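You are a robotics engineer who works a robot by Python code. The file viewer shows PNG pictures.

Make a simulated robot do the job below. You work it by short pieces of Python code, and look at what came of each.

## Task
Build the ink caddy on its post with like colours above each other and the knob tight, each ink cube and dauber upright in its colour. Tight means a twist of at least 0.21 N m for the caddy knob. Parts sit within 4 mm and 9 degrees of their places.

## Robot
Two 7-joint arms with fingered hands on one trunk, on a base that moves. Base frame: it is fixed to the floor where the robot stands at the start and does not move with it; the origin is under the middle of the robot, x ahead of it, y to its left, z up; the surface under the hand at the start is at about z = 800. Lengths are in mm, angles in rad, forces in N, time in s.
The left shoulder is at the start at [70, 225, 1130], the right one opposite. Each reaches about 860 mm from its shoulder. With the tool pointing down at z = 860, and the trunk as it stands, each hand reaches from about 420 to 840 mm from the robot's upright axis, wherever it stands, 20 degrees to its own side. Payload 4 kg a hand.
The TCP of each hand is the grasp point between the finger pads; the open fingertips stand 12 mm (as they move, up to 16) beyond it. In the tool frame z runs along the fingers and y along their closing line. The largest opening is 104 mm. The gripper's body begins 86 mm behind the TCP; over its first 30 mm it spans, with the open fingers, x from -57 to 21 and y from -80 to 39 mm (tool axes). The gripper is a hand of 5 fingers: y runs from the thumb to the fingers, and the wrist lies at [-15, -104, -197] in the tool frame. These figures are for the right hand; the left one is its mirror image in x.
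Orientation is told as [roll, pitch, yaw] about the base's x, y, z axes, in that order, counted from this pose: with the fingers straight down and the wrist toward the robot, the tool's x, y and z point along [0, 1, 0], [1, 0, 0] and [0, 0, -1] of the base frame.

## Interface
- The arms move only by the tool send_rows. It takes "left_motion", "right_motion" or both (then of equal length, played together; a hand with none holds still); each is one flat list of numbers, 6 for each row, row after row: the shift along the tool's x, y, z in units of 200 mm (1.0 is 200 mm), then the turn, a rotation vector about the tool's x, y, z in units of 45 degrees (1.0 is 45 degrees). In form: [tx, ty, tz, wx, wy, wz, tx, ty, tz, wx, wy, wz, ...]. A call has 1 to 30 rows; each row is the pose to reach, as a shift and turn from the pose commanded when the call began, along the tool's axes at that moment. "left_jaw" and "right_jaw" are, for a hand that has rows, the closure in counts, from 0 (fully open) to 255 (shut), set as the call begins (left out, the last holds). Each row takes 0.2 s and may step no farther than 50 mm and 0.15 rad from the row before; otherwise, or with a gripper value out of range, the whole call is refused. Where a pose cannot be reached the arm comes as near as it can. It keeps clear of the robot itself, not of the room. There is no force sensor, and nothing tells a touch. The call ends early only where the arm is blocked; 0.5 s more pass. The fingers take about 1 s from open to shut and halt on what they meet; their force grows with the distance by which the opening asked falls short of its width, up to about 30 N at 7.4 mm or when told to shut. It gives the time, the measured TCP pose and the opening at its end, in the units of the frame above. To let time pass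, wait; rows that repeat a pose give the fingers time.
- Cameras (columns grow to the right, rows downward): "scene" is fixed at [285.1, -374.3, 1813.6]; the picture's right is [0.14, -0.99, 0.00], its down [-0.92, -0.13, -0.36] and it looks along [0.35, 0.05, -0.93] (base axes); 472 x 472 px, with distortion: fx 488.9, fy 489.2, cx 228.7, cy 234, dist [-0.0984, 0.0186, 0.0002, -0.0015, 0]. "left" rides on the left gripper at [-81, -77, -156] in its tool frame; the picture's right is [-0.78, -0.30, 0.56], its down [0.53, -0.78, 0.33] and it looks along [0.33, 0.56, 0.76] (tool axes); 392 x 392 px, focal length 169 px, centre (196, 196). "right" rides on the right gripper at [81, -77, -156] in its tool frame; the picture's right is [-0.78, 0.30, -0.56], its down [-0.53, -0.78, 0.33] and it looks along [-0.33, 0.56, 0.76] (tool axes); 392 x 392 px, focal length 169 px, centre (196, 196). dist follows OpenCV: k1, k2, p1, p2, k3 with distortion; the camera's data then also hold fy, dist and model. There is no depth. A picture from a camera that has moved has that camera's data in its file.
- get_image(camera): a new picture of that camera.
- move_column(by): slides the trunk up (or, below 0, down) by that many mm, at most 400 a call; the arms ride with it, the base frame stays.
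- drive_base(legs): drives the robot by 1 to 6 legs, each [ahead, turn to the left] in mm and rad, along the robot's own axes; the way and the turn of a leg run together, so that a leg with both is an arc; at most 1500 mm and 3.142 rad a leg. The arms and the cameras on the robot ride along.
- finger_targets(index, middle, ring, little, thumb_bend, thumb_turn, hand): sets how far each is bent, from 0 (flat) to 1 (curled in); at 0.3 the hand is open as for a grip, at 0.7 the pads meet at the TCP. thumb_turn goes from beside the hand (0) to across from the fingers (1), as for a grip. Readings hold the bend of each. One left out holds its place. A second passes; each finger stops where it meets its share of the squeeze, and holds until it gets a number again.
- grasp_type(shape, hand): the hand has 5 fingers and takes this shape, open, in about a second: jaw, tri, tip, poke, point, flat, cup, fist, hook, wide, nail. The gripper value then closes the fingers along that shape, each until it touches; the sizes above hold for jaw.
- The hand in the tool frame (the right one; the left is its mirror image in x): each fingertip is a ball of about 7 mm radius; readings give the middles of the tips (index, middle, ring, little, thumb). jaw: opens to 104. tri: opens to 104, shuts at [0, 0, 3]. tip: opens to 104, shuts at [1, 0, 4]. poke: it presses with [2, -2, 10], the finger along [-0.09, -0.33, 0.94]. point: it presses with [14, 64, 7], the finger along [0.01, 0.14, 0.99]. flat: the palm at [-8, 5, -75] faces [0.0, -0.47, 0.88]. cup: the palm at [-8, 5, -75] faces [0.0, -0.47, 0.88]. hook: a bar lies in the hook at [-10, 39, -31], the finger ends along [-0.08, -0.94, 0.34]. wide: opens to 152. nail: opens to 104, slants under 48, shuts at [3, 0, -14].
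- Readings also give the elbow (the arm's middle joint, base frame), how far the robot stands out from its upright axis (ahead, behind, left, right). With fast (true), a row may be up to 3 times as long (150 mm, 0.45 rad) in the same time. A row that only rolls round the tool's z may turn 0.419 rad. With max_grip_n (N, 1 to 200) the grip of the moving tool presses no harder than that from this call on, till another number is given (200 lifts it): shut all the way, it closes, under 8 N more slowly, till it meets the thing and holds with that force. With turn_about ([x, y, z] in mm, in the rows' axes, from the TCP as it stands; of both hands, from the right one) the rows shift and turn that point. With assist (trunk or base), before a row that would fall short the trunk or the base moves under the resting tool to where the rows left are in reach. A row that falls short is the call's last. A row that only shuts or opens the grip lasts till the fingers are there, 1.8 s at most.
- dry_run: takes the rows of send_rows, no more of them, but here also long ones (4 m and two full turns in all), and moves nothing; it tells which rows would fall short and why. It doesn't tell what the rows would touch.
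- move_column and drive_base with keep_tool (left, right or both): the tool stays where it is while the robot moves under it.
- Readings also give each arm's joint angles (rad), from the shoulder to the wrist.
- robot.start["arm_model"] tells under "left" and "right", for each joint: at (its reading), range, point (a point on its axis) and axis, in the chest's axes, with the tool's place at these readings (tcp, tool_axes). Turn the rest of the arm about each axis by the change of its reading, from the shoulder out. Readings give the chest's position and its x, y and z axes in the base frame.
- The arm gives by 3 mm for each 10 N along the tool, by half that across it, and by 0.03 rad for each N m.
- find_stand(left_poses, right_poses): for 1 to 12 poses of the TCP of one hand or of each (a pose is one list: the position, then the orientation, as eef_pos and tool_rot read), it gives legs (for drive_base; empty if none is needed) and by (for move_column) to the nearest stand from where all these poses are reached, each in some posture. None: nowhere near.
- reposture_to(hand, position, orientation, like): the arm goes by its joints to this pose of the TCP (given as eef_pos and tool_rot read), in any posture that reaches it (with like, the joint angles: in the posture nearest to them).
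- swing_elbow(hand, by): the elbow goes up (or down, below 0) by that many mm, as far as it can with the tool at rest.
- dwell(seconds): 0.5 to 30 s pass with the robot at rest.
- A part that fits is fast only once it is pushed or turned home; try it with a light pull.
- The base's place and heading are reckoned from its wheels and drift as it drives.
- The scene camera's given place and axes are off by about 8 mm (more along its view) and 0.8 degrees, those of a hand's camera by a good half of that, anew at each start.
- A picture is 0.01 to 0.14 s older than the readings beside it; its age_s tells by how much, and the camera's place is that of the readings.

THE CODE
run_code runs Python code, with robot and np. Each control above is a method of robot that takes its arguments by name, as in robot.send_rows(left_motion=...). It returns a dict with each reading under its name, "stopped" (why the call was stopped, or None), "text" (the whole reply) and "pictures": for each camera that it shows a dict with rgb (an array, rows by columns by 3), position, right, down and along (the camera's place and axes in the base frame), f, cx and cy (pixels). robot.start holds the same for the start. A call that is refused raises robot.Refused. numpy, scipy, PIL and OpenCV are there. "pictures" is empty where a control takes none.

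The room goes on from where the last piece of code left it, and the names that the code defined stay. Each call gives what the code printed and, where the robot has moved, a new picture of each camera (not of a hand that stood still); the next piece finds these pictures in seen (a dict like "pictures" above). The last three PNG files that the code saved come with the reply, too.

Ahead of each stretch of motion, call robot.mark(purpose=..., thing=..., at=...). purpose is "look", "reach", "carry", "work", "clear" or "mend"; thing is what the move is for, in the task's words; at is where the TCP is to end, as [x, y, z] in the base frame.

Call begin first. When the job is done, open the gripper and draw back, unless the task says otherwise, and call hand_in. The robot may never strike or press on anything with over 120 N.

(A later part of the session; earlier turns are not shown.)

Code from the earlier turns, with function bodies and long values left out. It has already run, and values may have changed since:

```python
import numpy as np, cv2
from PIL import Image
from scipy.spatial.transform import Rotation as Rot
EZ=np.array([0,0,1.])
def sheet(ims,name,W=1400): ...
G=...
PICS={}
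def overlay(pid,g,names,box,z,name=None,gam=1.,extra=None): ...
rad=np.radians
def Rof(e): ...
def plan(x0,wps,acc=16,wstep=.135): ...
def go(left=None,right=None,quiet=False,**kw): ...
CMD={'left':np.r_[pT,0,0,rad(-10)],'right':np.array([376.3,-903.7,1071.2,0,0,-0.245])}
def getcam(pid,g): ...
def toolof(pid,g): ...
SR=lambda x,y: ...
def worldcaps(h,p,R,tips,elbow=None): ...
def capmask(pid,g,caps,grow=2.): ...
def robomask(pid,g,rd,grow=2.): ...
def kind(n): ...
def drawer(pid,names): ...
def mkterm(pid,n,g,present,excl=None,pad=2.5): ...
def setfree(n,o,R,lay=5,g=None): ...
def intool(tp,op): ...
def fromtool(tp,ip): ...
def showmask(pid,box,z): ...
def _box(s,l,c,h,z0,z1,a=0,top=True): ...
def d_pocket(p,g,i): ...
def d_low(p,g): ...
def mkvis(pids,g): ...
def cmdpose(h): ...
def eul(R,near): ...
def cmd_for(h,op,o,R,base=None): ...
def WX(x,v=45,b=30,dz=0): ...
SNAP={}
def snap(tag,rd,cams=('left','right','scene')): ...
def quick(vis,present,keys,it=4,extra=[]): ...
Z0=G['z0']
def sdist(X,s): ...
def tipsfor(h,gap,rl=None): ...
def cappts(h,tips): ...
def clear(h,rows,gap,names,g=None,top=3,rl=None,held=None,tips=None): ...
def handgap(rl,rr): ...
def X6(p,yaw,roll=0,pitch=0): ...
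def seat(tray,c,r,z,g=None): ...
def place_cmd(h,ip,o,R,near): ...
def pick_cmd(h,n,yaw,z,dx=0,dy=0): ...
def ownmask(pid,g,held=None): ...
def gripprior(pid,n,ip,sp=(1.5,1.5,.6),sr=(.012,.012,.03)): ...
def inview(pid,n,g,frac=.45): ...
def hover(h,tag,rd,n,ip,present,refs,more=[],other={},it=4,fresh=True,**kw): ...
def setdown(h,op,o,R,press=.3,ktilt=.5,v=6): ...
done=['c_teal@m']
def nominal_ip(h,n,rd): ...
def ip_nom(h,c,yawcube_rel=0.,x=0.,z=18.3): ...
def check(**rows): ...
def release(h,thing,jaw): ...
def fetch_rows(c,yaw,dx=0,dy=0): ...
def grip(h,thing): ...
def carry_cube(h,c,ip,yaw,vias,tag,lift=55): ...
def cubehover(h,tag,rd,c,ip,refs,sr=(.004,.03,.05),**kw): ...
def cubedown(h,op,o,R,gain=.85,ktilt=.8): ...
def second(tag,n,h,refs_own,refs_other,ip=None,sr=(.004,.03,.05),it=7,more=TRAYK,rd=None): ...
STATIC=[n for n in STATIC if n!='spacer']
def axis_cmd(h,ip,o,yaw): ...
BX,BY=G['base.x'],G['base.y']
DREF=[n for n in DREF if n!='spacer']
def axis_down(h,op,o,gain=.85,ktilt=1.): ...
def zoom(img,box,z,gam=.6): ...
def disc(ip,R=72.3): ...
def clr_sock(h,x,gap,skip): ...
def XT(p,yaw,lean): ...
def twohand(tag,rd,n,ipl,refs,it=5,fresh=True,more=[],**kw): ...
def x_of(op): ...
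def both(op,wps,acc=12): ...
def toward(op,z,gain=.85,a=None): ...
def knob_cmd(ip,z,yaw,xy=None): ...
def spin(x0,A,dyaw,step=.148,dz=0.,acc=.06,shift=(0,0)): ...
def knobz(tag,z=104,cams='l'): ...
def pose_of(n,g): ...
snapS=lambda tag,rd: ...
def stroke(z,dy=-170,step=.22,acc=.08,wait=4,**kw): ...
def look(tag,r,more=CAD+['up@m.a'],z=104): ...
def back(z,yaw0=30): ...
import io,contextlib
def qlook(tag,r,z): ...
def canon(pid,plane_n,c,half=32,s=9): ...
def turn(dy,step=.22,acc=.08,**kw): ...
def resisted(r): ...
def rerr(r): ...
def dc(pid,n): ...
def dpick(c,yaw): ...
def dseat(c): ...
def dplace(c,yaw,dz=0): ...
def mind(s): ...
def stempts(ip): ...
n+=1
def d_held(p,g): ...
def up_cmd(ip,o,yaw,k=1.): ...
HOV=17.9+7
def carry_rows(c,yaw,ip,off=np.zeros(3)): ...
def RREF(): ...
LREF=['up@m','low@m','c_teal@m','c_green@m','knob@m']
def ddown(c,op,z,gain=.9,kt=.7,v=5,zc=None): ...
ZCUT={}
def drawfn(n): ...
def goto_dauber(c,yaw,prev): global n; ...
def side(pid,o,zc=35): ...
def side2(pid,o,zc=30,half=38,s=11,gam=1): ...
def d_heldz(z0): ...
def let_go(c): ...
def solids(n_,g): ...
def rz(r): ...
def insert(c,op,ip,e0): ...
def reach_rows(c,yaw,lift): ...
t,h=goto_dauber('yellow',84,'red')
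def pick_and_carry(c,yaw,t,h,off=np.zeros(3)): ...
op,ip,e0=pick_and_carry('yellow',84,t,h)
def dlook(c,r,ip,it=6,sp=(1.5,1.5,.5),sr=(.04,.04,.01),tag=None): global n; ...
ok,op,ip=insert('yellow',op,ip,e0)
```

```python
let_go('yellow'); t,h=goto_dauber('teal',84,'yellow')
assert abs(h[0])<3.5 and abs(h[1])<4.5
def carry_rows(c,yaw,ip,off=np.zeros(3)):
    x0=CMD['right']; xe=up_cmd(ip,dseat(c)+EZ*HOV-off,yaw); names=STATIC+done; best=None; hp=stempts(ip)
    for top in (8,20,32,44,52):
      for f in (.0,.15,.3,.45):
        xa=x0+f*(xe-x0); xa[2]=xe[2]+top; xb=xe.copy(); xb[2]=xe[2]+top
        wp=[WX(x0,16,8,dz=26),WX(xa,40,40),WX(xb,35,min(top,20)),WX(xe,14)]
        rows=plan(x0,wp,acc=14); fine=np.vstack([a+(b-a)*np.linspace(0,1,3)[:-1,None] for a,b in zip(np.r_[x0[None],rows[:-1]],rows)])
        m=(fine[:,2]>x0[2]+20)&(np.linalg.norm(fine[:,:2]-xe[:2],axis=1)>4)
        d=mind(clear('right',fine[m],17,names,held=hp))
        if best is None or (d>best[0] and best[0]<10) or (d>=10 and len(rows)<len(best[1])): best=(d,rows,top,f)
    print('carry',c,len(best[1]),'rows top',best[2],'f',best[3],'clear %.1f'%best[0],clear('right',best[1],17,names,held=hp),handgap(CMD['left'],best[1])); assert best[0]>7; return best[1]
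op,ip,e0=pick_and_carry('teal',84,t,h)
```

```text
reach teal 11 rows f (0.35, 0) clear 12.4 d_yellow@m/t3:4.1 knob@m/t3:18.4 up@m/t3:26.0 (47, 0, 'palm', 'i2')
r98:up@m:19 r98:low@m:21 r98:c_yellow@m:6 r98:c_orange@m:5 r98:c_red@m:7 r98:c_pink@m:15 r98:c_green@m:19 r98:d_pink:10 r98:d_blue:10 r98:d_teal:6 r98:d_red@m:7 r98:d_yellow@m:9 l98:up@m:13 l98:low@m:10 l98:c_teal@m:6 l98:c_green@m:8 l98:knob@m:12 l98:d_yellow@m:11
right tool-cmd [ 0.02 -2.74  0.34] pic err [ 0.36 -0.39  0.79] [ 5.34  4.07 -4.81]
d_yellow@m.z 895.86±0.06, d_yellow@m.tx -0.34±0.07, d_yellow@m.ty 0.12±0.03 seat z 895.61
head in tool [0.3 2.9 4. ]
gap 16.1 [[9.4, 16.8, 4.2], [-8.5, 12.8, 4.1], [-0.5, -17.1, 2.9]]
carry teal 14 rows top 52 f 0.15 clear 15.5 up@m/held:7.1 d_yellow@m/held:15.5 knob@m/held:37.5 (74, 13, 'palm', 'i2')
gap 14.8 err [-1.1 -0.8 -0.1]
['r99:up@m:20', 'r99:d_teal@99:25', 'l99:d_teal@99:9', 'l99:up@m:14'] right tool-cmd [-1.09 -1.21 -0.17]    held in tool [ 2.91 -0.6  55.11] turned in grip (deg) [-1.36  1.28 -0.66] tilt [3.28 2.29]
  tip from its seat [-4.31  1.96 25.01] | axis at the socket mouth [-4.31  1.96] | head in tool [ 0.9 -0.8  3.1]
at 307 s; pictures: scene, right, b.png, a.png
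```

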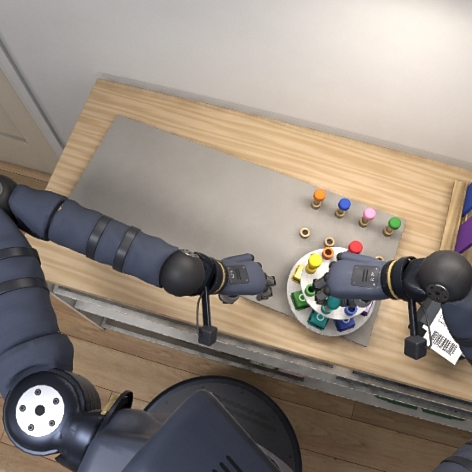

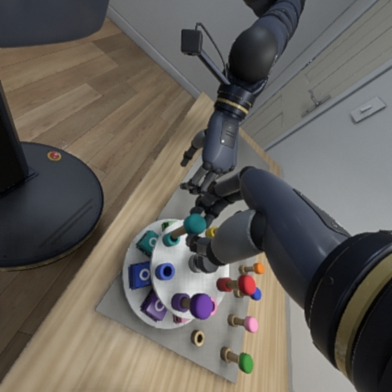

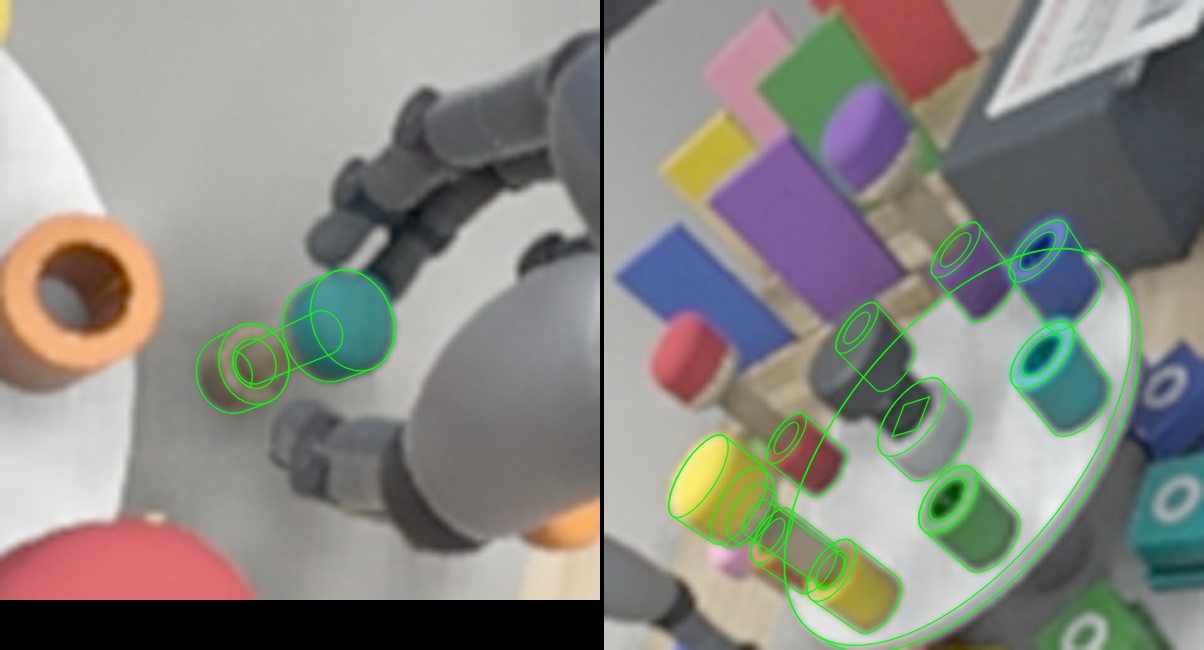

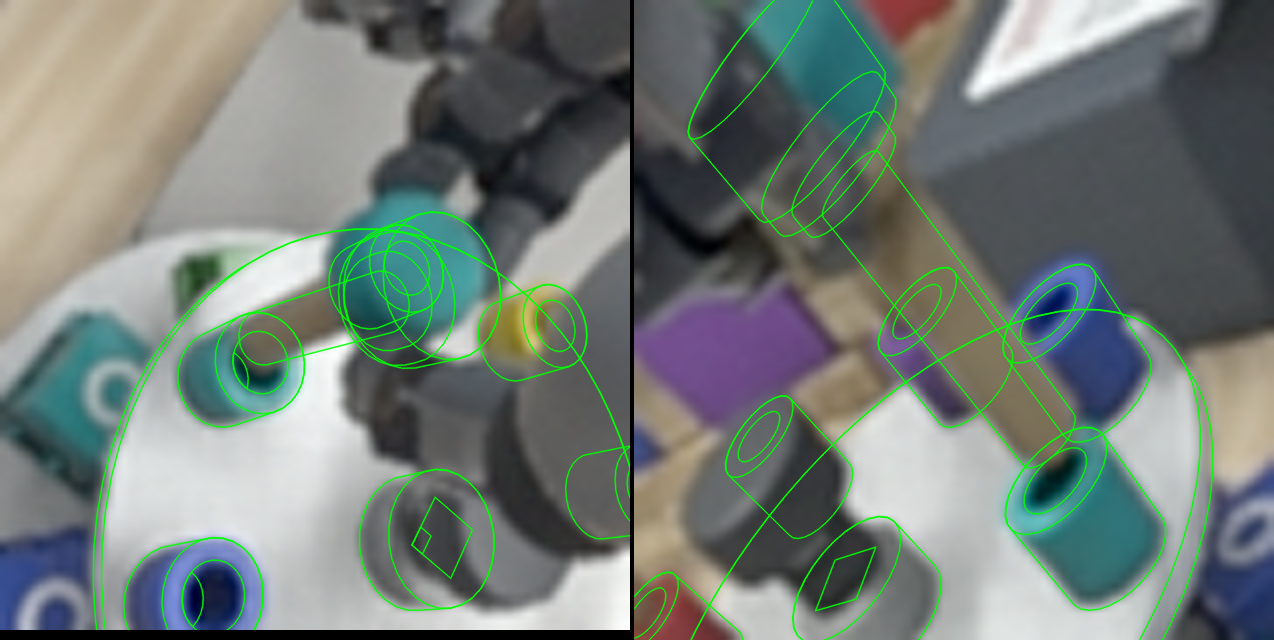

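```python
rd=SNAP['99']['rd']; print([rd['right_fingertips'][i] for i in (0,1,4)])
ipx=(np.array([3.0,-1.5,55.]),Rot.from_rotvec([rad(-1.5),0,0]).as_matrix()@Rof(CMD['right'][3:]).T)
print(ipx[0]+ipx[1][:,2]*52)
op,ip=dlook('teal',rd,ipx,tag='99',it=9,sp=(3,3,.7),sr=(.08,.08,.01))
op,ip=dlook('teal',rd,ip,tag='99',it=9,sp=(3,3,.7),sr=(.08,.08,.01))
Image.fromarray(zoom(PICS['r99']['img'],(155,190,230,260),10,.5)).save('b.png')
```

```text
[[8.6, 17.1, 4.5], [-9.1, 11.0, 4.2], [0.7, -15.7, 3.4]]
[ 3.45 -0.2   3.02]
['r99:up@m:17', 'r99:d_teal@99:17', 'l99:d_teal@99:8', 'l99:up@m:14'] right tool-cmd [-1.13 -1.2  -0.04]    held in tool [ 2.92 -0.7  55.56] turned in grip (deg) [ 0.23 -1.44 -0.22] tilt [ 0.92 -1.61]
  tip from its seat [-4.37  1.9  24.67] | axis at the socket mouth [-4.37  1.9 ] | head in tool [4.7 0.8 3.6]
['r99:up@m:17', 'r99:d_teal@99:15', 'l99:d_teal@99:8', 'l99:up@m:14'] right tool-cmd [-1.19 -1.21 -0.07]    held in tool [ 2.83 -0.49 56.04] turned in grip (deg) [-0.18 -0.09 -0.83] tilt [ 1.1  -1.75]
  tip from its seat [-4.32  2.1  24.18] | axis at the socket mouth [-4.32  2.1 ] | head in tool [4.7 0.8 4.1]
at 307 s; pictures: a.png, b.png
```

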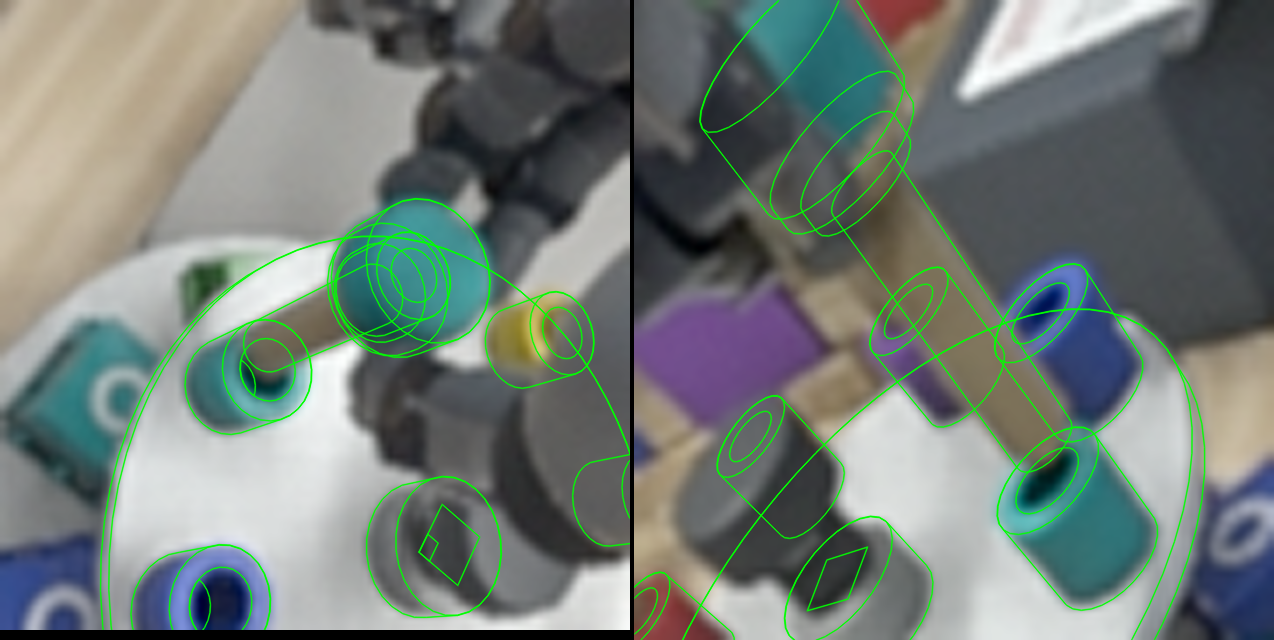

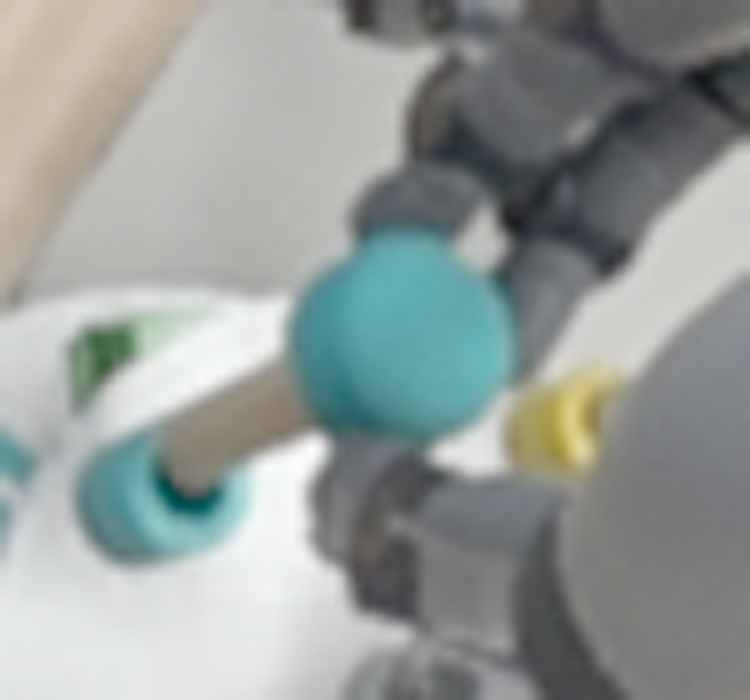

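```python
R=Rot.from_rotvec(.6*np.cross(op[1][:,2],EZ)).as_matrix()@op[1]; s=dseat('teal')
xe=cmd_for('right',op,np.r_[op[0][:2]+.9*(s-op[0])[:2],s[2]+20.5],R)
r=go(right=plan(CMD['right'],[WX(xe,4)],acc=10),quiet=True); e0=rz(r); print('err',(np.array(r['right_eef_pos'])-CMD['right'][:3]).round(1),[r['right_fingertips'][i] for i in (0,1,4)])
op,ip=dlook('teal',r,ip,it=8,sp=(3,3,.7),sr=(.06,.06,.01))
```

```text
err [ 1.8 -1.3 -1.3] [[8.6, 17.1, 4.5], [-9.1, 11.0, 4.2], [0.7, -15.7, 3.4]]
['r100:up@m:15', 'r100:d_teal@100:12', 'l100:d_teal@100:10', 'l100:up@m:13'] right tool-cmd [ 0.37 -1.52 -0.25]    held in tool [ 2.85 -0.46 56.16] turned in grip (deg) [ 0.32  0.09 -0.11] tilt [ 0.22 -0.63]
  tip from its seat [ 1.17  0.02 20.16] | axis at the socket mouth [1.17 0.02] | head in tool [4.6 1.2 4.2]
at 308 s; pictures: scene, right, a.png
```

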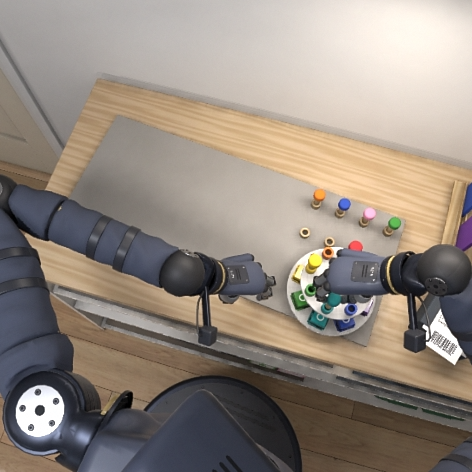

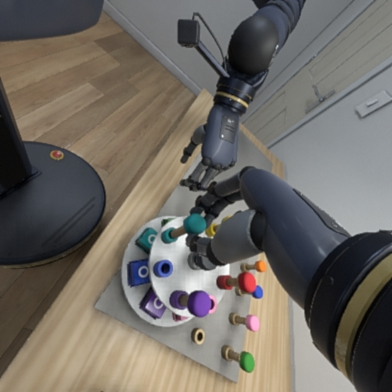

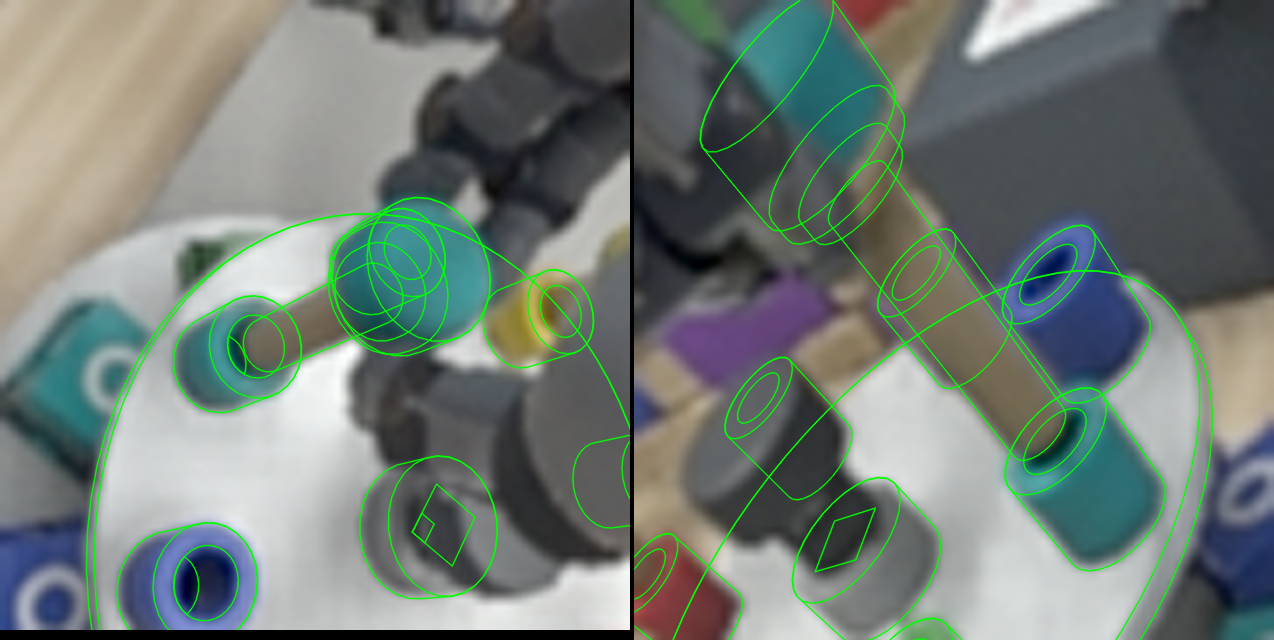

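```python
op=(op[0]+[-.3,0,0],op[1])
ok,op,ip=insert('teal',op,ip,e0); print(ok)
```

```text
err [ 0.2  1.1 -0.9] gap 15.5
['r101:up@m:14', 'r101:d_teal@101:13', 'l101:d_teal@101:9', 'l101:up@m:13'] right tool-cmd [-0.66 -0.15 -0.44]    held in tool [ 1.88 -0.62 55.69] turned in grip (deg) [-0.01 -0.77 -0.42] tilt [ 0.03 -0.87]
  tip from its seat [ 0.22  1.1  12.75] | axis at the socket mouth [0.14 1.1 ] | head in tool [4.4 1.  3.8]
err [-0.4 -0.1 -0.1]
['r102:up@m:14', 'r102:d_teal@102:13', 'l102:d_teal@102:8', 'l102:up@m:15'] right tool-cmd [ 0.33 -0.82  0.69]    held in tool [ 2.35 -0.33 55.75] turned in grip (deg) [-0.35 -0.68  0.63] tilt [ 0.31 -0.22]
  tip from its seat [0.38 0.31 1.31] | axis at the socket mouth [0.32 0.22] | head in tool [4.7 1.  3.8]
True
at 310 s; pictures: scene, right, a.png
```

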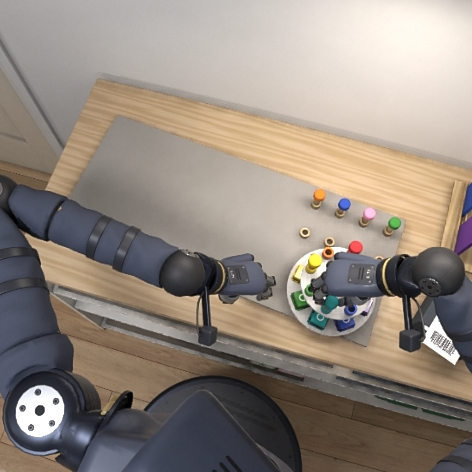

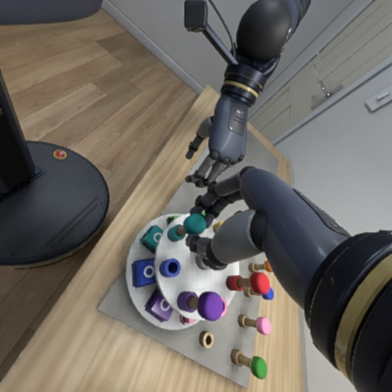

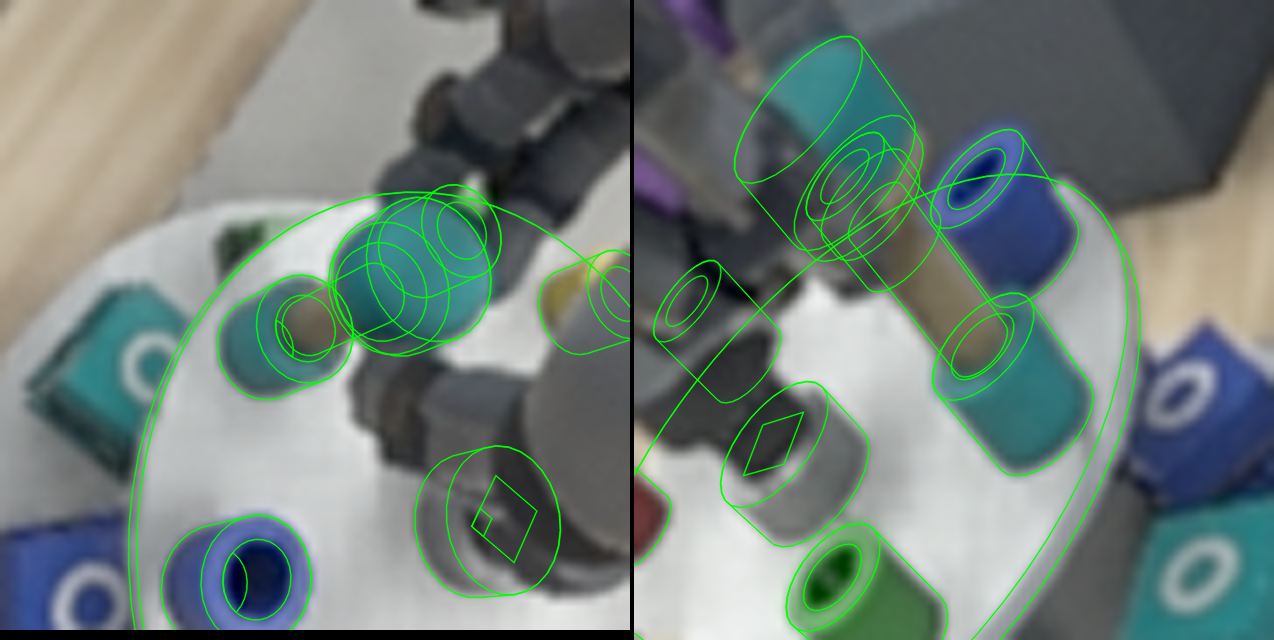

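```python
cam=getcam('s59',G)
def ray_z(cam,uv,z):
    from scipy.optimize import least_squares
    return least_squares(lambda p:cam(np.r_[p,z])[0]-uv,[700,-500]).x
w1,w2=ray_z(cam,np.array([105,80.]),Z0),ray_z(cam,np.array([465,153.]),Z0); nw=np.array([-(w2-w1)[1],(w2-w1)[0]]); nw/=np.linalg.norm(nw)
print(w1,w2,'green to wall',abs((pose_of('d_green',G)[0][:2]-w1)@nw))
let_go('teal'); t,h=goto_dauber('green',104,'teal')
```

```text
[1015.96   50.03] [ 937.6  -845.18] green to wall 245.68731587121093
reach green 14 rows f (0.65, 0) clear 11.9 d_teal@m/t3:3.8 d_pink/m2:4.5 d_red@m/i3:13.0 (69, 0, 'palm', 'm1')
r103:up@m:12 r103:low@m:11 r103:knob@m:15 r103:c_teal@m:7 r103:c_blue@m:7 r103:c_yellow@m:11 r103:c_orange@m:13 r103:c_red@m:10 r103:c_purple@m:5 r103:c_pink@m:10 r103:c_green@m:13 r103:d_green:7 r103:d_purple@m:9 r103:d_red@m:10 l103:up@m:12 l103:low@m:10 l103:c_teal@m:6 l103:c_green@m:7 l103:knob@m:12 l103:d_teal@m:10
right tool-cmd [ 0.53 -1.36 -1.36] pic err [ 0.34 -0.99  0.59] [ 0.74 -1.47 -0.82]
d_teal@m.z 896.50±0.08, d_teal@m.tx -0.54±0.21, d_teal@m.ty 0.62±0.12 seat z 895.45
head in tool [0.2 1.7 2.2]
at 315 s; pictures: scene, right, b.png
```

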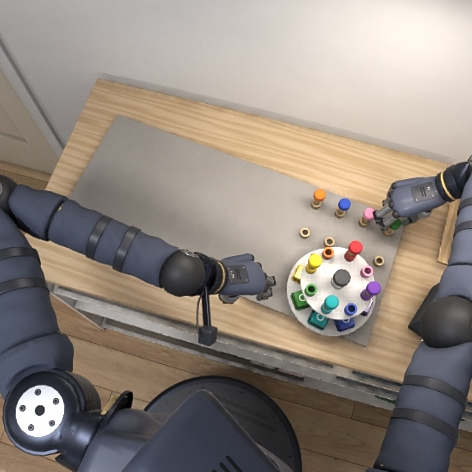

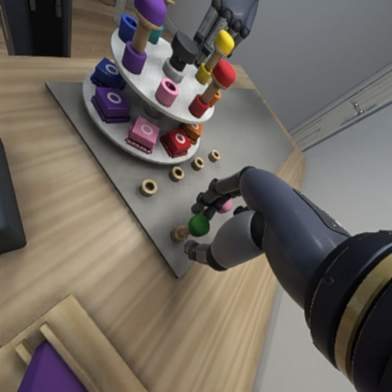

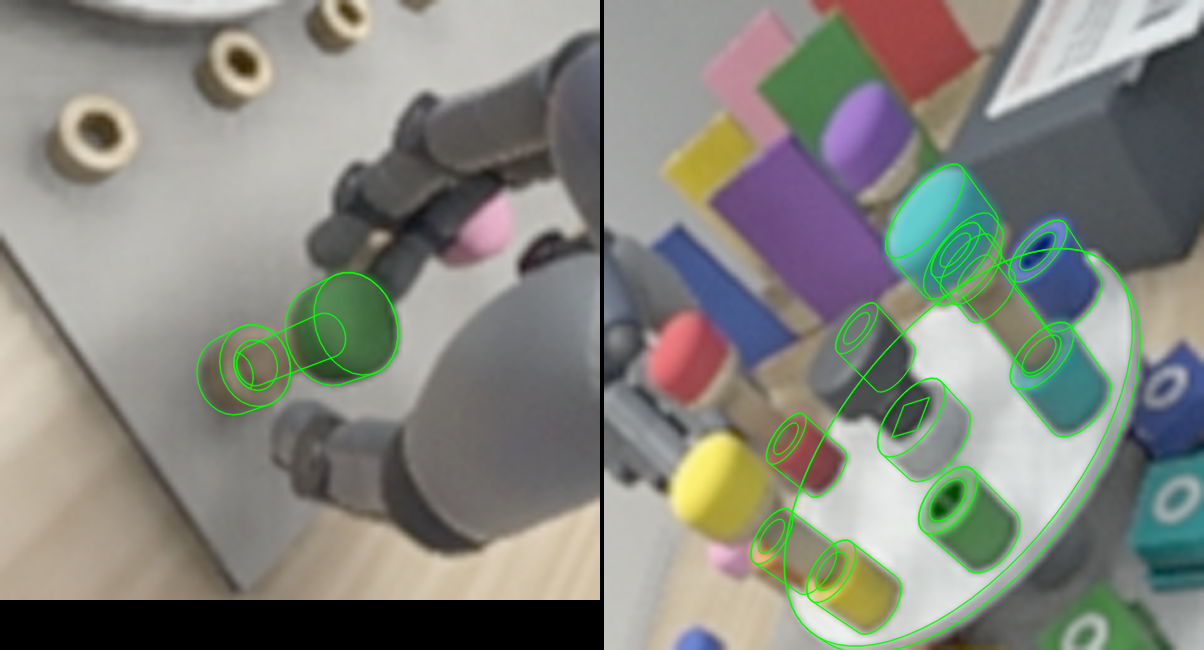

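```python
def headinit(ip,r):
    T=r['right_fingertips']; hx=.75*(T[0][1]-T[1][1]); head=np.array([hx,.8,ip[0][2]-52]); tip=ip[0]+[.5*hx,0,0]
    ax=(head-tip)/np.linalg.norm(head-tip); c=np.cross(ip[1][:,2],ax); return tip,Rot.from_rotvec(c).as_matrix()@ip[1]
def pick_and_carry(c,yaw,t,h,off=np.zeros(3)):
    d=h-[0,.4,3.0]; x=CMD['right'].copy(); p0=np.array(SNAP[t]['rd']['right_eef_pos'])
    robot.mark(purpose='reach',thing=c+' dauber',at=[float(v) for v in x[:3]])
    if np.linalg.norm(d)>2.2:
        x[:3]+=Rof(x[3:])@d*.7; r=go(right=np.repeat(x[None],5,0),right_jaw=255,max_grip_n=12,quiet=True)
    else: r=go(right=x[None],right_jaw=255,max_grip_n=12,quiet=True)
    T=r['right_fingertips']; print('gap',r['right_finger_gap'],[T[i] for i in (0,1,4)]); assert 9<r['right_finger_gap']<23 and abs(T[0][1]-T[1][1])<5
    tp=toolof('r'+t,G); tp=(tp[0]+np.array(r['right_eef_pos'])-p0,tp[1]); ip=intool(tp,(pose_of('d_'+c,G)[0],np.eye(3)))
    for L in (STATIC,DREF): L.remove('d_'+c)
    rows=carry_rows(c,yaw,ip,off); check(right=rows)
    robot.mark(purpose='carry',thing=c+' dauber',at=[float(v) for v in rows[-1][:3]-[0,0,HOV]])
    r=go(right=rows,quiet=True); print('gap',r['right_finger_gap'],[r['right_fingertips'][i] for i in (0,1,4)],'err',(np.array(r['right_eef_pos'])-CMD['right'][:3]).round(1))
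    return (*dlook(c,r,headinit(ip,r),it=8,sp=(2.5,2.5,.6),sr=(.06,.06,.01)),rz(r))
op,ip,e0=pick_and_carry('green',104,t,h)
```

```text
gap 17.4 [[8.9, 15.5, 3.6], [-9.4, 12.7, 3.8], [0.1, -20.2, 2.9]]
carry green 15 rows top 52 f 0.3 clear 15.4 up@m/held:7.3 d_pink/m2:10.9 d_red@m/held:15.4 (45, 14, 'palm', 'm2')
gap 17.4 [[8.6, 15.4, 3.5], [-9.1, 12.7, 3.4], [-1.1, -16.7, 1.6]] err [ 1.5 -0.3 -0.5]
['r104:up@m:16', 'r104:d_green@104:16', 'l104:d_green@104:15', 'l104:up@m:12'] right tool-cmd [ 1.09 -1.5  -1.23]    held in tool [-2.31  0.7  54.17] turned in grip (deg) [-0.71 -0.97  1.65] tilt [ 3.7  -3.44]
  tip from its seat [ 3.2   0.27 23.5 ] | axis at the socket mouth [3.2  0.27] | head in tool [1.8 0.4 2.3]
at 319 s; pictures: scene, right, a.png
```

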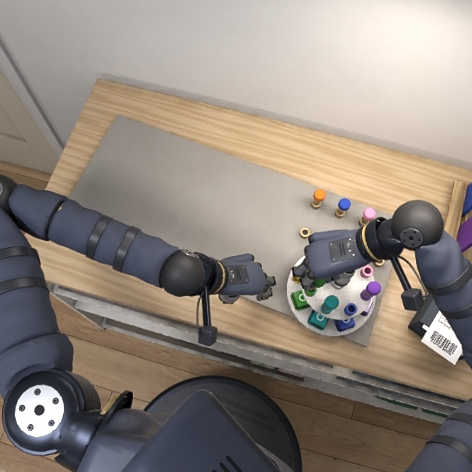

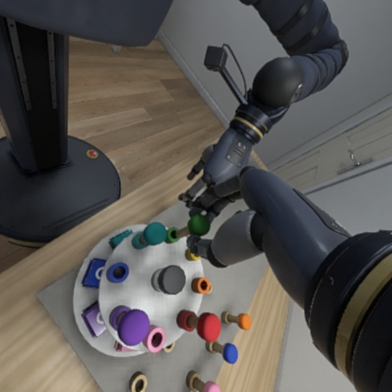

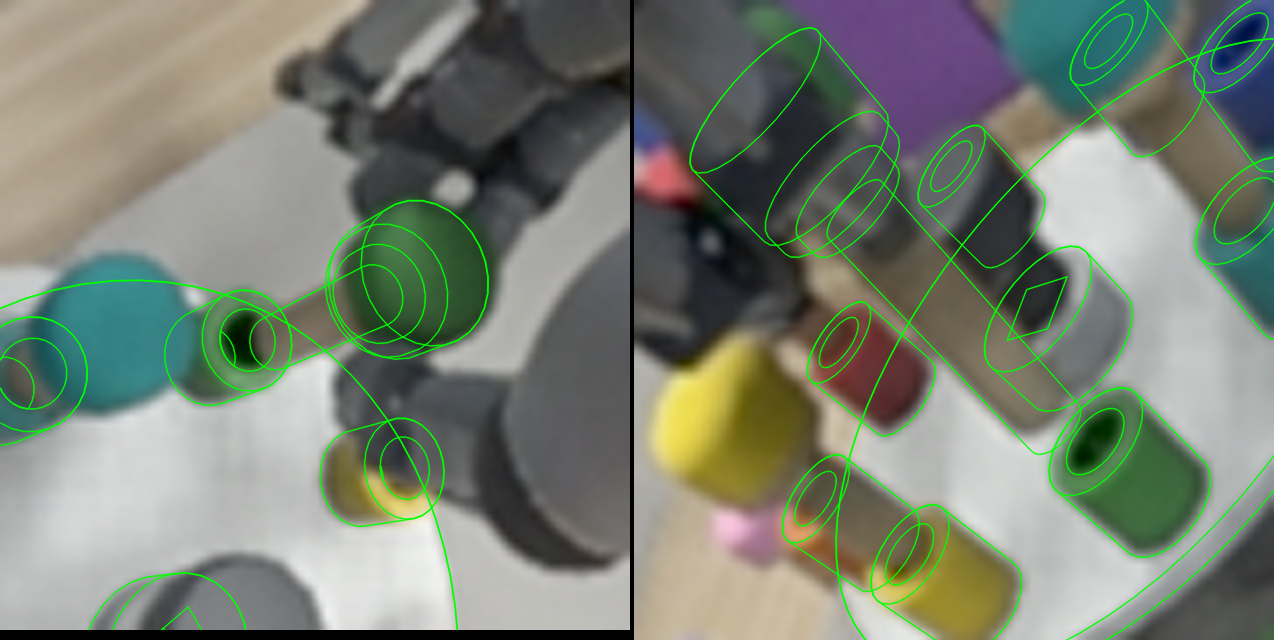

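```python
def rect(pid,o,zc=35,half=40,s=10,w=16):
    im=canon(pid,None,o+EZ*zc,half,s)[:,(half-w)*s:(half+w)*s].copy()
    for u in (-5.3,0,5.3): 
        x=int((w+u)*s)
        for y in range(0,im.shape[0],24): cv2.line(im,(x,y),(x,y+6),(255,0,0) if u==0 else (255,255,0),1)
    for z in range(0,75,10): y=int((half-z+zc)*s); cv2.line(im,(0,y),(20,y),(255,255,0),1); cv2.putText(im,str(z),(22,y+4),0,.45,(255,255,0))
    c=getcam(pid,G); d=o-c.p; d[2]=0; d/=np.linalg.norm(d); print(pid,'right is',np.cross(d,EZ)[:2].round(2),'away',d[:2].round(2),'elev',round(np.degrees(np.arctan2(c.p[2]-o[2]-20,np.linalg.norm((c.p-o)[:2]))),1)); return im
sheet([rect('r104',dseat('green')),rect('l104',dseat('green')),rect('r100',dseat('teal')),rect('l100',dseat('teal'))],'a.png',1400)
```

```text
r104 right is [ 0.88 -0.48] away [0.48 0.88] elev 59.5
l104 right is [-0.8 -0.6] away [ 0.6 -0.8] elev 30.0
r100 right is [ 0.68 -0.74] away [0.74 0.68] elev 61.1
l100 right is [-0.9  -0.43] away [ 0.43 -0.9 ] elev 28.6
at 319 s; pictures: a.png
```

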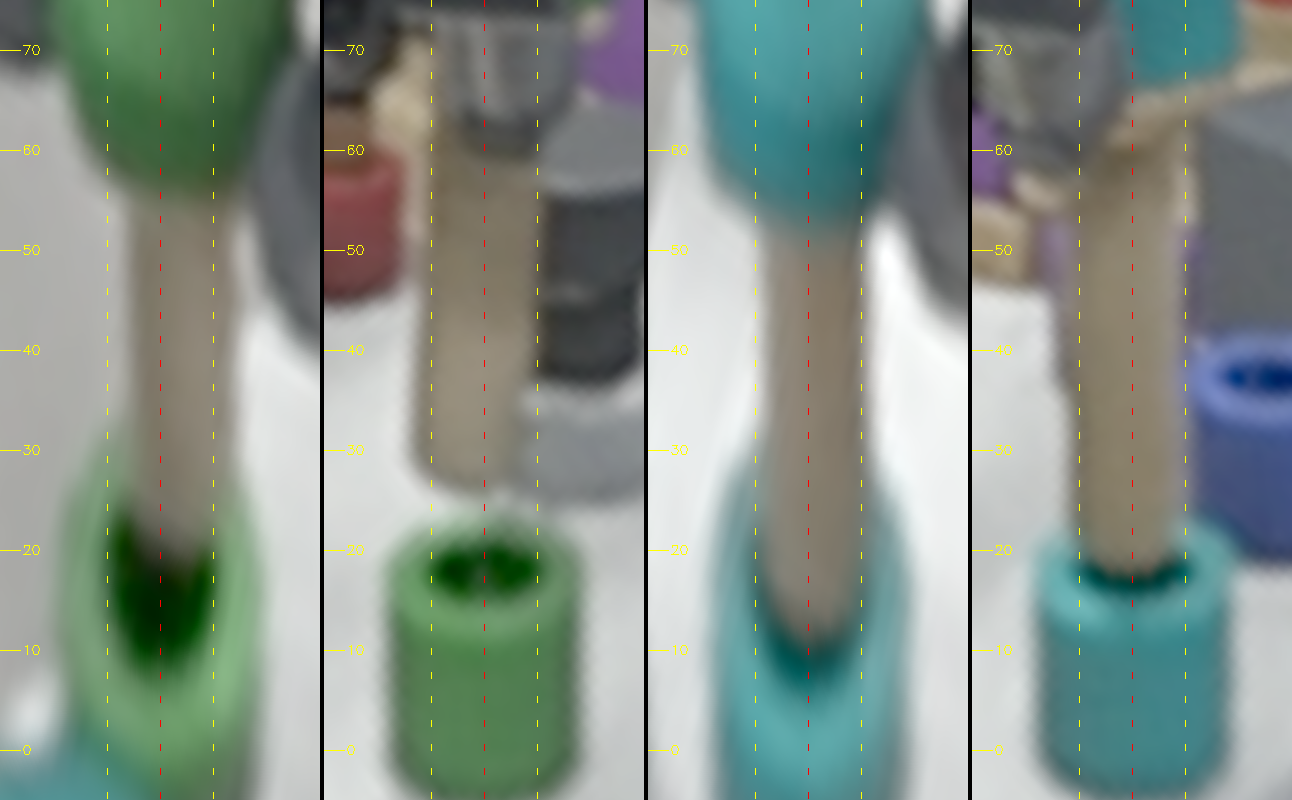

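```python
def settle(c,op,z=20.8,kt=.7,gain=.9):
    R=Rot.from_rotvec(kt*np.cross(op[1][:,2],EZ)).as_matrix()@op[1]; s=dseat(c)
    xe=cmd_for('right',op,np.r_[op[0][:2]+gain*(s-op[0])[:2],s[2]+z],R)
    print(clear('right',xe,17,STATIC+done))
    r=go(right=plan(CMD['right'],[WX(xe,5)],acc=10),quiet=True); print('err',(np.array(r['right_eef_pos'])-CMD['right'][:3]).round(1),[r['right_fingertips'][i] for i in (0,1,4)]); return r
def manual(c,op,tip,lean):
    ax=np.r_[np.sin(rad(np.array(lean))),1]; ax/=np.linalg.norm(ax); return dseat(c)+tip,Rot.from_rotvec(np.cross(op[1][:,2],ax)).as_matrix()@op[1]
op=manual('green',op,[2.1,-.1,26.3],[-2,-4]); tp=toolof('r104',G); ip=intool((tp[0]+[0,0,1.3],tp[1]),op); print(ip[0])
r=settle('green',op); e0=rz(r)
op,ip=dlook('green',r,ip,it=8,sp=(1.5,1.5,.4),sr=(.04,.04,.01)); t=str(n-1)
sheet([rect('r'+t,dseat('green')),rect('l'+t,dseat('green'))],'b.png',1400)
```

```text
[-1.15  0.67 52.66]
d_teal@m/t3:19.8 d_yellow@m/m3:24.8 knob@m/t3:34.5
err [-0.4 -1.   1.2] [[8.6, 15.4, 3.5], [-9.1, 12.7, 3.4], [-1.1, -16.7, 1.6]]
['r105:up@m:16', 'r105:d_green@105:12', 'l105:d_green@105:9', 'l105:up@m:12'] right tool-cmd [ 0.7  -0.85  1.12]    held in tool [-2.22  1.14 51.5 ] turned in grip (deg) [-0.7   0.18  0.07] tilt [ 2.71 -2.24]
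  tip from its seat [ 1.04  1.73 22.94] | axis at the socket mouth [1.04 1.73] | head in tool [ 2.1 -0.4 -0.3]
r105 right is [ 0.87 -0.5 ] away [0.5  0.87] elev 61.7
l105 right is [-0.8 -0.6] away [ 0.6 -0.8] elev 30.0
at 321 s; pictures: scene, right, a.png, b.png
```

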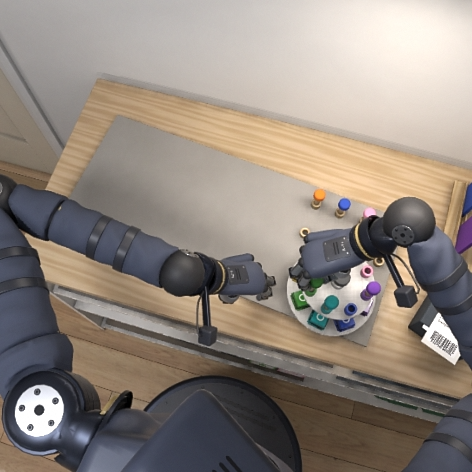

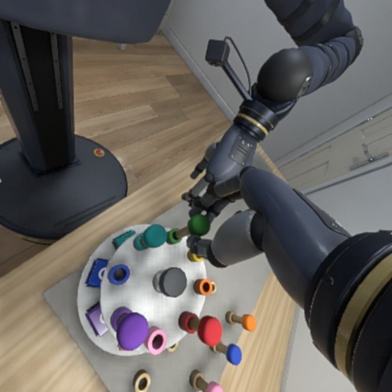

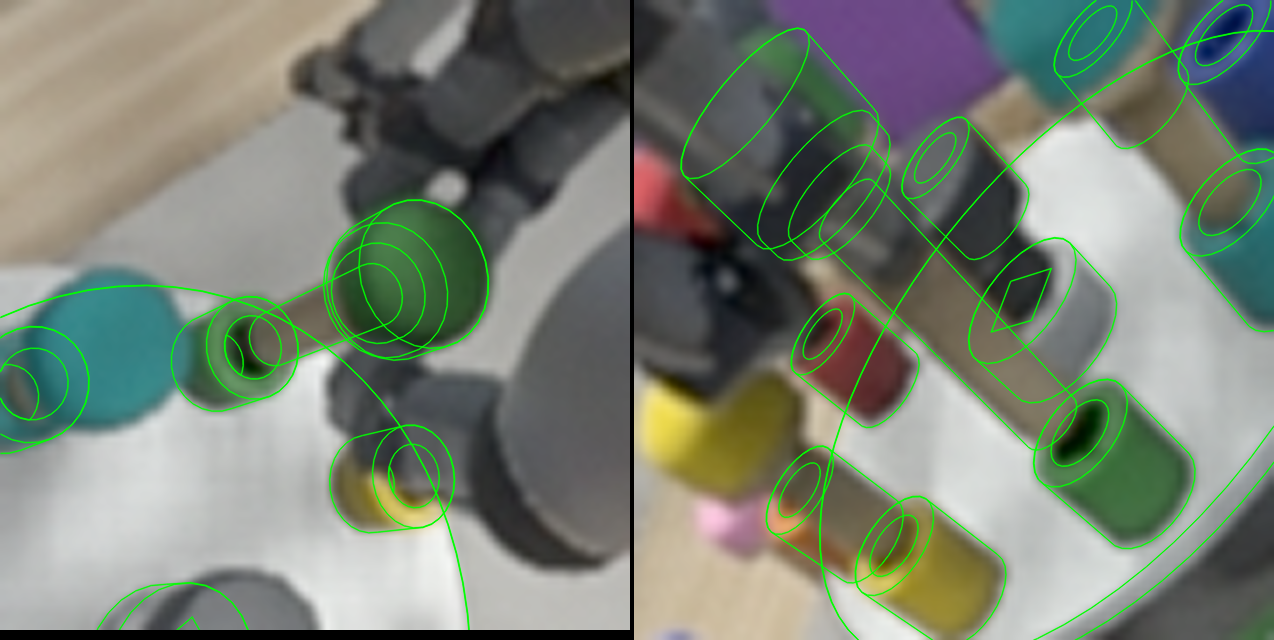

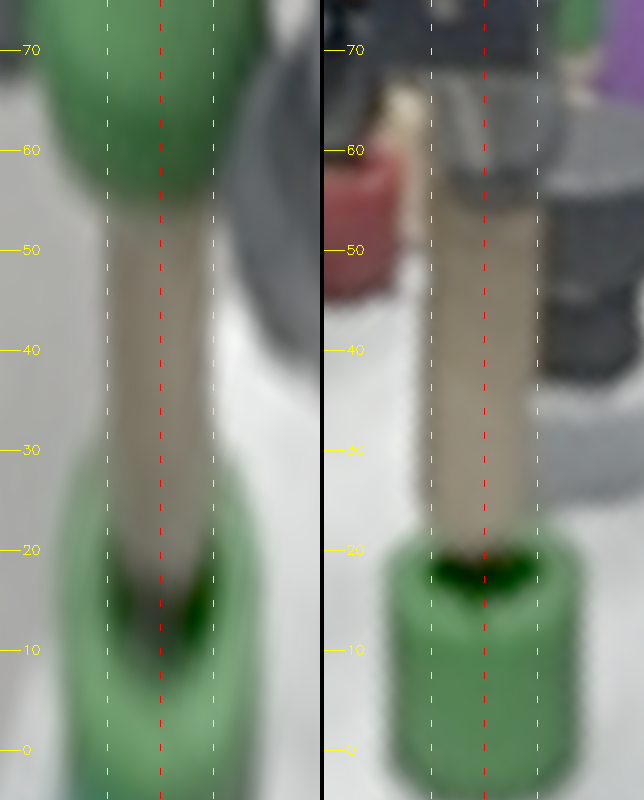

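```python
op=manual('green',op,[.6,1.2,22.8],[-1.2,-1.8])
ok,op,ip=insert('green',op,ip,e0); print(ok)
```

```text
err [ 0.3 -1.5 -0.7] gap 17.1
['r106:up@m:16', 'r106:d_green@106:9', 'l106:d_green@106:9', 'l106:up@m:14'] right tool-cmd [ 0.96 -1.14 -0.18]    held in tool [-2.11  1.04 51.12] turned in grip (deg) [ 0.44  0.22 -0.18] tilt [ 0.62 -1.28]
  tip from its seat [ 0.68 -0.11 11.7 ] | axis at the socket mouth [ 0.54 -0.18] | head in tool [ 2.  -0.1 -0.7]
err [0.3 0.4 1.2]
['r107:up@m:17', 'r107:d_green@107:10', 'l107:d_green@107:7', 'l107:up@m:12'] right tool-cmd [-0.12 -1.32 -0.06]    held in tool [-2.04  4.03 50.95] turned in grip (deg) [-1.42  0.68  0.77] tilt [3.65 0.74]
  tip from its seat [-1.58  2.73  0.44] | axis at the socket mouth [-1.36  1.62] | head in tool [ 1.4 -0.2 -0.8]
True
at 323 s; pictures: scene, right, a.png
```

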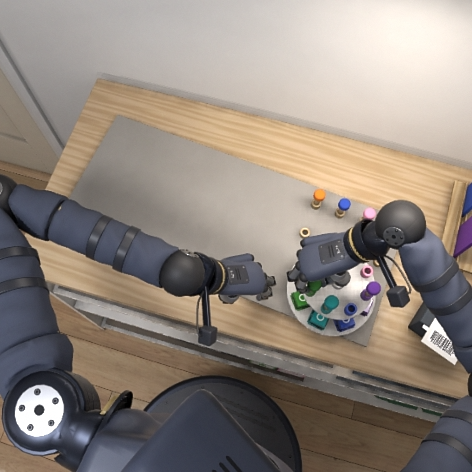

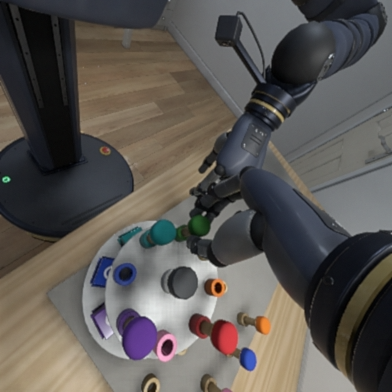

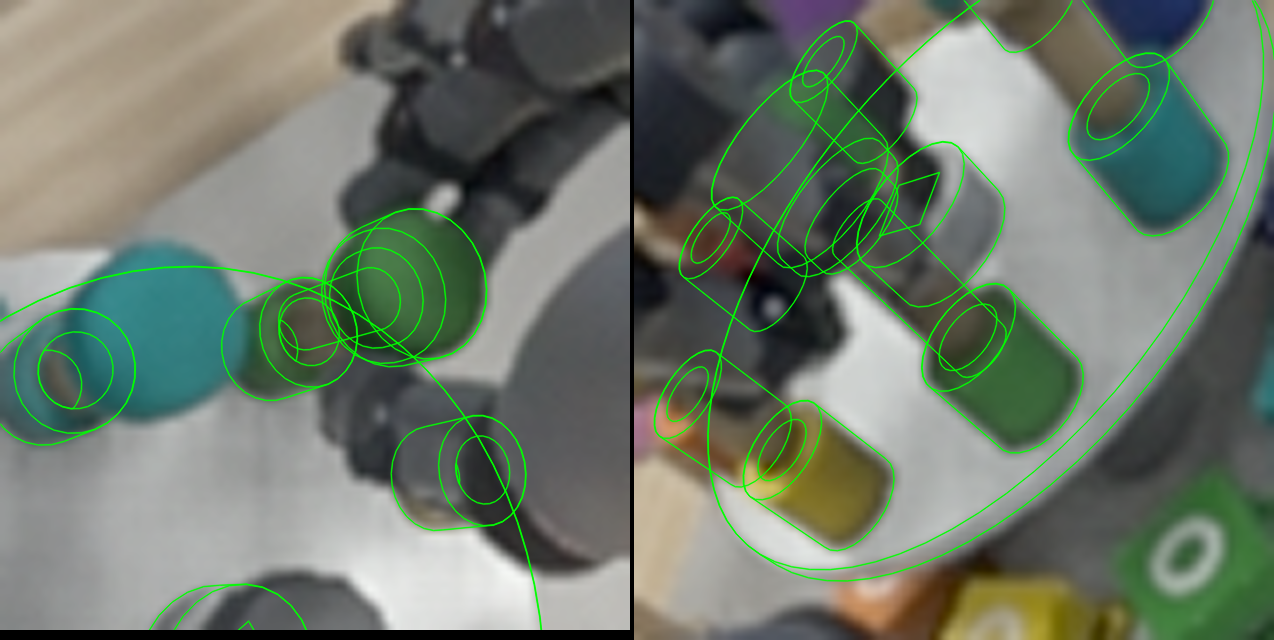

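```python
def goto_dauber(c,yaw,prev):
    global n
    rr=reach_rows(c,yaw,max(28,dseat(prev)[2]+86-CMD['right'][2])); check(right=rr)
    robot.mark(purpose='reach',thing=c+' dauber',at=[float(v) for v in rr[-1][:3]])
    r=go(right=rr,quiet=True); t=str(n); n+=1
    with contextlib.redirect_stdout(io.StringIO()) as f:
        m='d_'+prev+'@m'
        hover('right',t,r,None,None,STATIC+done,RREF(),other={'l':LREF+[m]},it=5,more=[m+'.'+k for k in ('z','tx','ty')])
    s=f.getvalue().split('\n'); print(s[2]); print(s[3]); print(s[4],'seat z',dseat(prev)[2].round(2))
    tp=toolof('r'+t,G); h=(pose_of('d_'+c,G)[0]+EZ*51.5-tp[0])@tp[1]; print('head in tool',h.round(1))
    sheet([overlay('r'+t,G,['d_'+c],(130,160,250,280),5,None,.6),overlay('l'+t,G,['up@m',m],(100,30,220,160),5,None,.6)],'b.png',1600)
    return t,h
DZ=56.
let_go('green'); t,h=goto_dauber('pink',108,'green')
assert abs(h[0])<3.5 and abs(h[1])<4.5
op,ip,e0=pick_and_carry('pink',108,t,h); t=str(n-1)
sheet([rect('r'+t,dseat('pink')),rect('l'+t,dseat('pink'))],'c.png',1400)
```

```text
reach pink 14 rows f (0.65, 0) clear 11.8 d_green@m/t3:2.2 d_blue/m2:6.0 d_red@m/t3:13.6 (30, 0, 'palm', 'm1')
Traceback (most recent call last):
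  File "code166", line 14, in <module>
    let_go('green'); t,h=goto_dauber('pink',108,'green')
                         ~~~~~~~~~~~^^^^^^^^^^^^^^^^^^^^
  File "code166", line 3, in goto_dauber
    rr=reach_rows(c,yaw,max(28,dseat(prev)[2]+86-CMD['right'][2])); check(right=rr)
                                                                    ~~~~~^^^^^^^^^^
  File "code56", line 4, in check
    t=dry(**rows); assert t.startswith('every row'),t
                          ~~~~~~~~~~~~^^^^^^^^^^^^^
AssertionError: right hand would fall short: row 12, 13, 14 (row 12: the arm is stretched; short by 12.0 mm and 0.0 rad; the last pose is in reach with the trunk moved by -50.0 mm; with assist the robot looks for a place from which the rows are in reach)
right fingertips at the last pose, as now bent (base frame): [[706.0, -589.0, 860.0], [722.0, -585.0, 860.0], [747.0, -610.0, 919.0], [758.0, -608.0, 925.0], [728.0, -630.0, 859.0]]
at 325 s; pictures: scene, right
```

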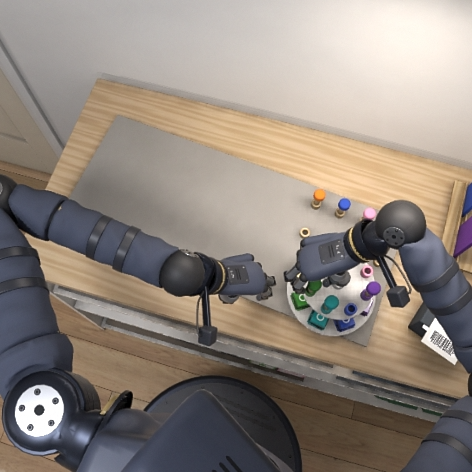

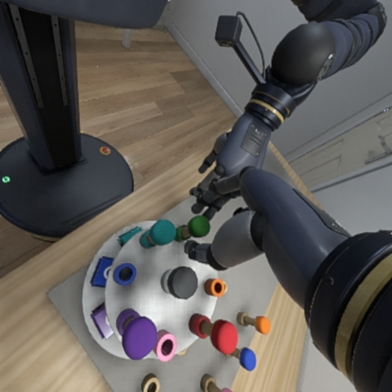

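```python
t,h=goto_dauber('pink',76,'green')
assert abs(h[0])<3.5 and abs(h[1])<4.5
op,ip,e0=pick_and_carry('pink',110,t,h); t=str(n-1)
sheet([rect('r'+t,dseat('pink')),rect('l'+t,dseat('pink'))],'c.png',1400)
```

```text
reach pink 14 rows f (0.65, 0) clear 11.8 d_green@m/t3:2.2 d_blue/m2:6.6 d_red@m/t3:13.4 (30, 0, 'palm', 'm1')
r108:up@m:17 r108:low@m:13 r108:knob@m:17 r108:c_yellow@m:11 r108:c_orange@m:8 r108:c_red@m:10 r108:c_pink@m:7 r108:c_green@m:14 r108:d_pink:14 r108:d_orange:9 r108:d_red@m:11 l108:up@m:11 l108:low@m:9 l108:c_teal@m:6 l108:c_green@m:7 l108:knob@m:8 l108:d_green@m:10
right tool-cmd [-0.59 -0.46 -0.51] pic err [ 0.44 -0.35  1.48] [ 1.91 -1.45 -1.36]
d_green@m.z 895.55±0.05, d_green@m.tx 1.31±0.14, d_green@m.ty 0.65±0.10 seat z 895.61
head in tool [-0.5  0.8  4. ]
gap 15.8 [[9.4, 15.9, 4.8], [-8.5, 15.5, 3.4], [-0.3, -17.0, 3.2]]
carry pink 10 rows top 8 f 0.45 clear 13.8 up@m/held:6.7 d_blue/m2:13.7 d_red@m/held:18.3 (146, 9, 'palm', 'm1')
gap 15.5 [[9.9, 13.2, 4.0], [-8.5, 15.5, 3.4], [0.2, -15.9, 3.9]] err [ 0.7 -1.1 -1.7]
['r109:up@m:12', 'r109:d_pink@109:18', 'l109:d_pink@109:9', 'l109:up@m:11'] right tool-cmd [-0.07 -0.83  0.07]    held in tool [-3.53 -1.1  57.45] turned in grip (deg) [ 0.79  0.04 -0.4 ] tilt [-0.01 -2.17]
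  tip from its seat [ 2.77  0.32 23.49] | axis at the socket mouth [2.77 0.32] | head in tool [-1.6  1.6  5.5]
r109 right is [ 0.91 -0.41] away [0.41 0.91] elev 60.0
l109 right is [-0.84 -0.55] away [ 0.55 -0.84] elev 20.5
at 331 s; pictures: scene, right, b.png, a.png, c.png
```

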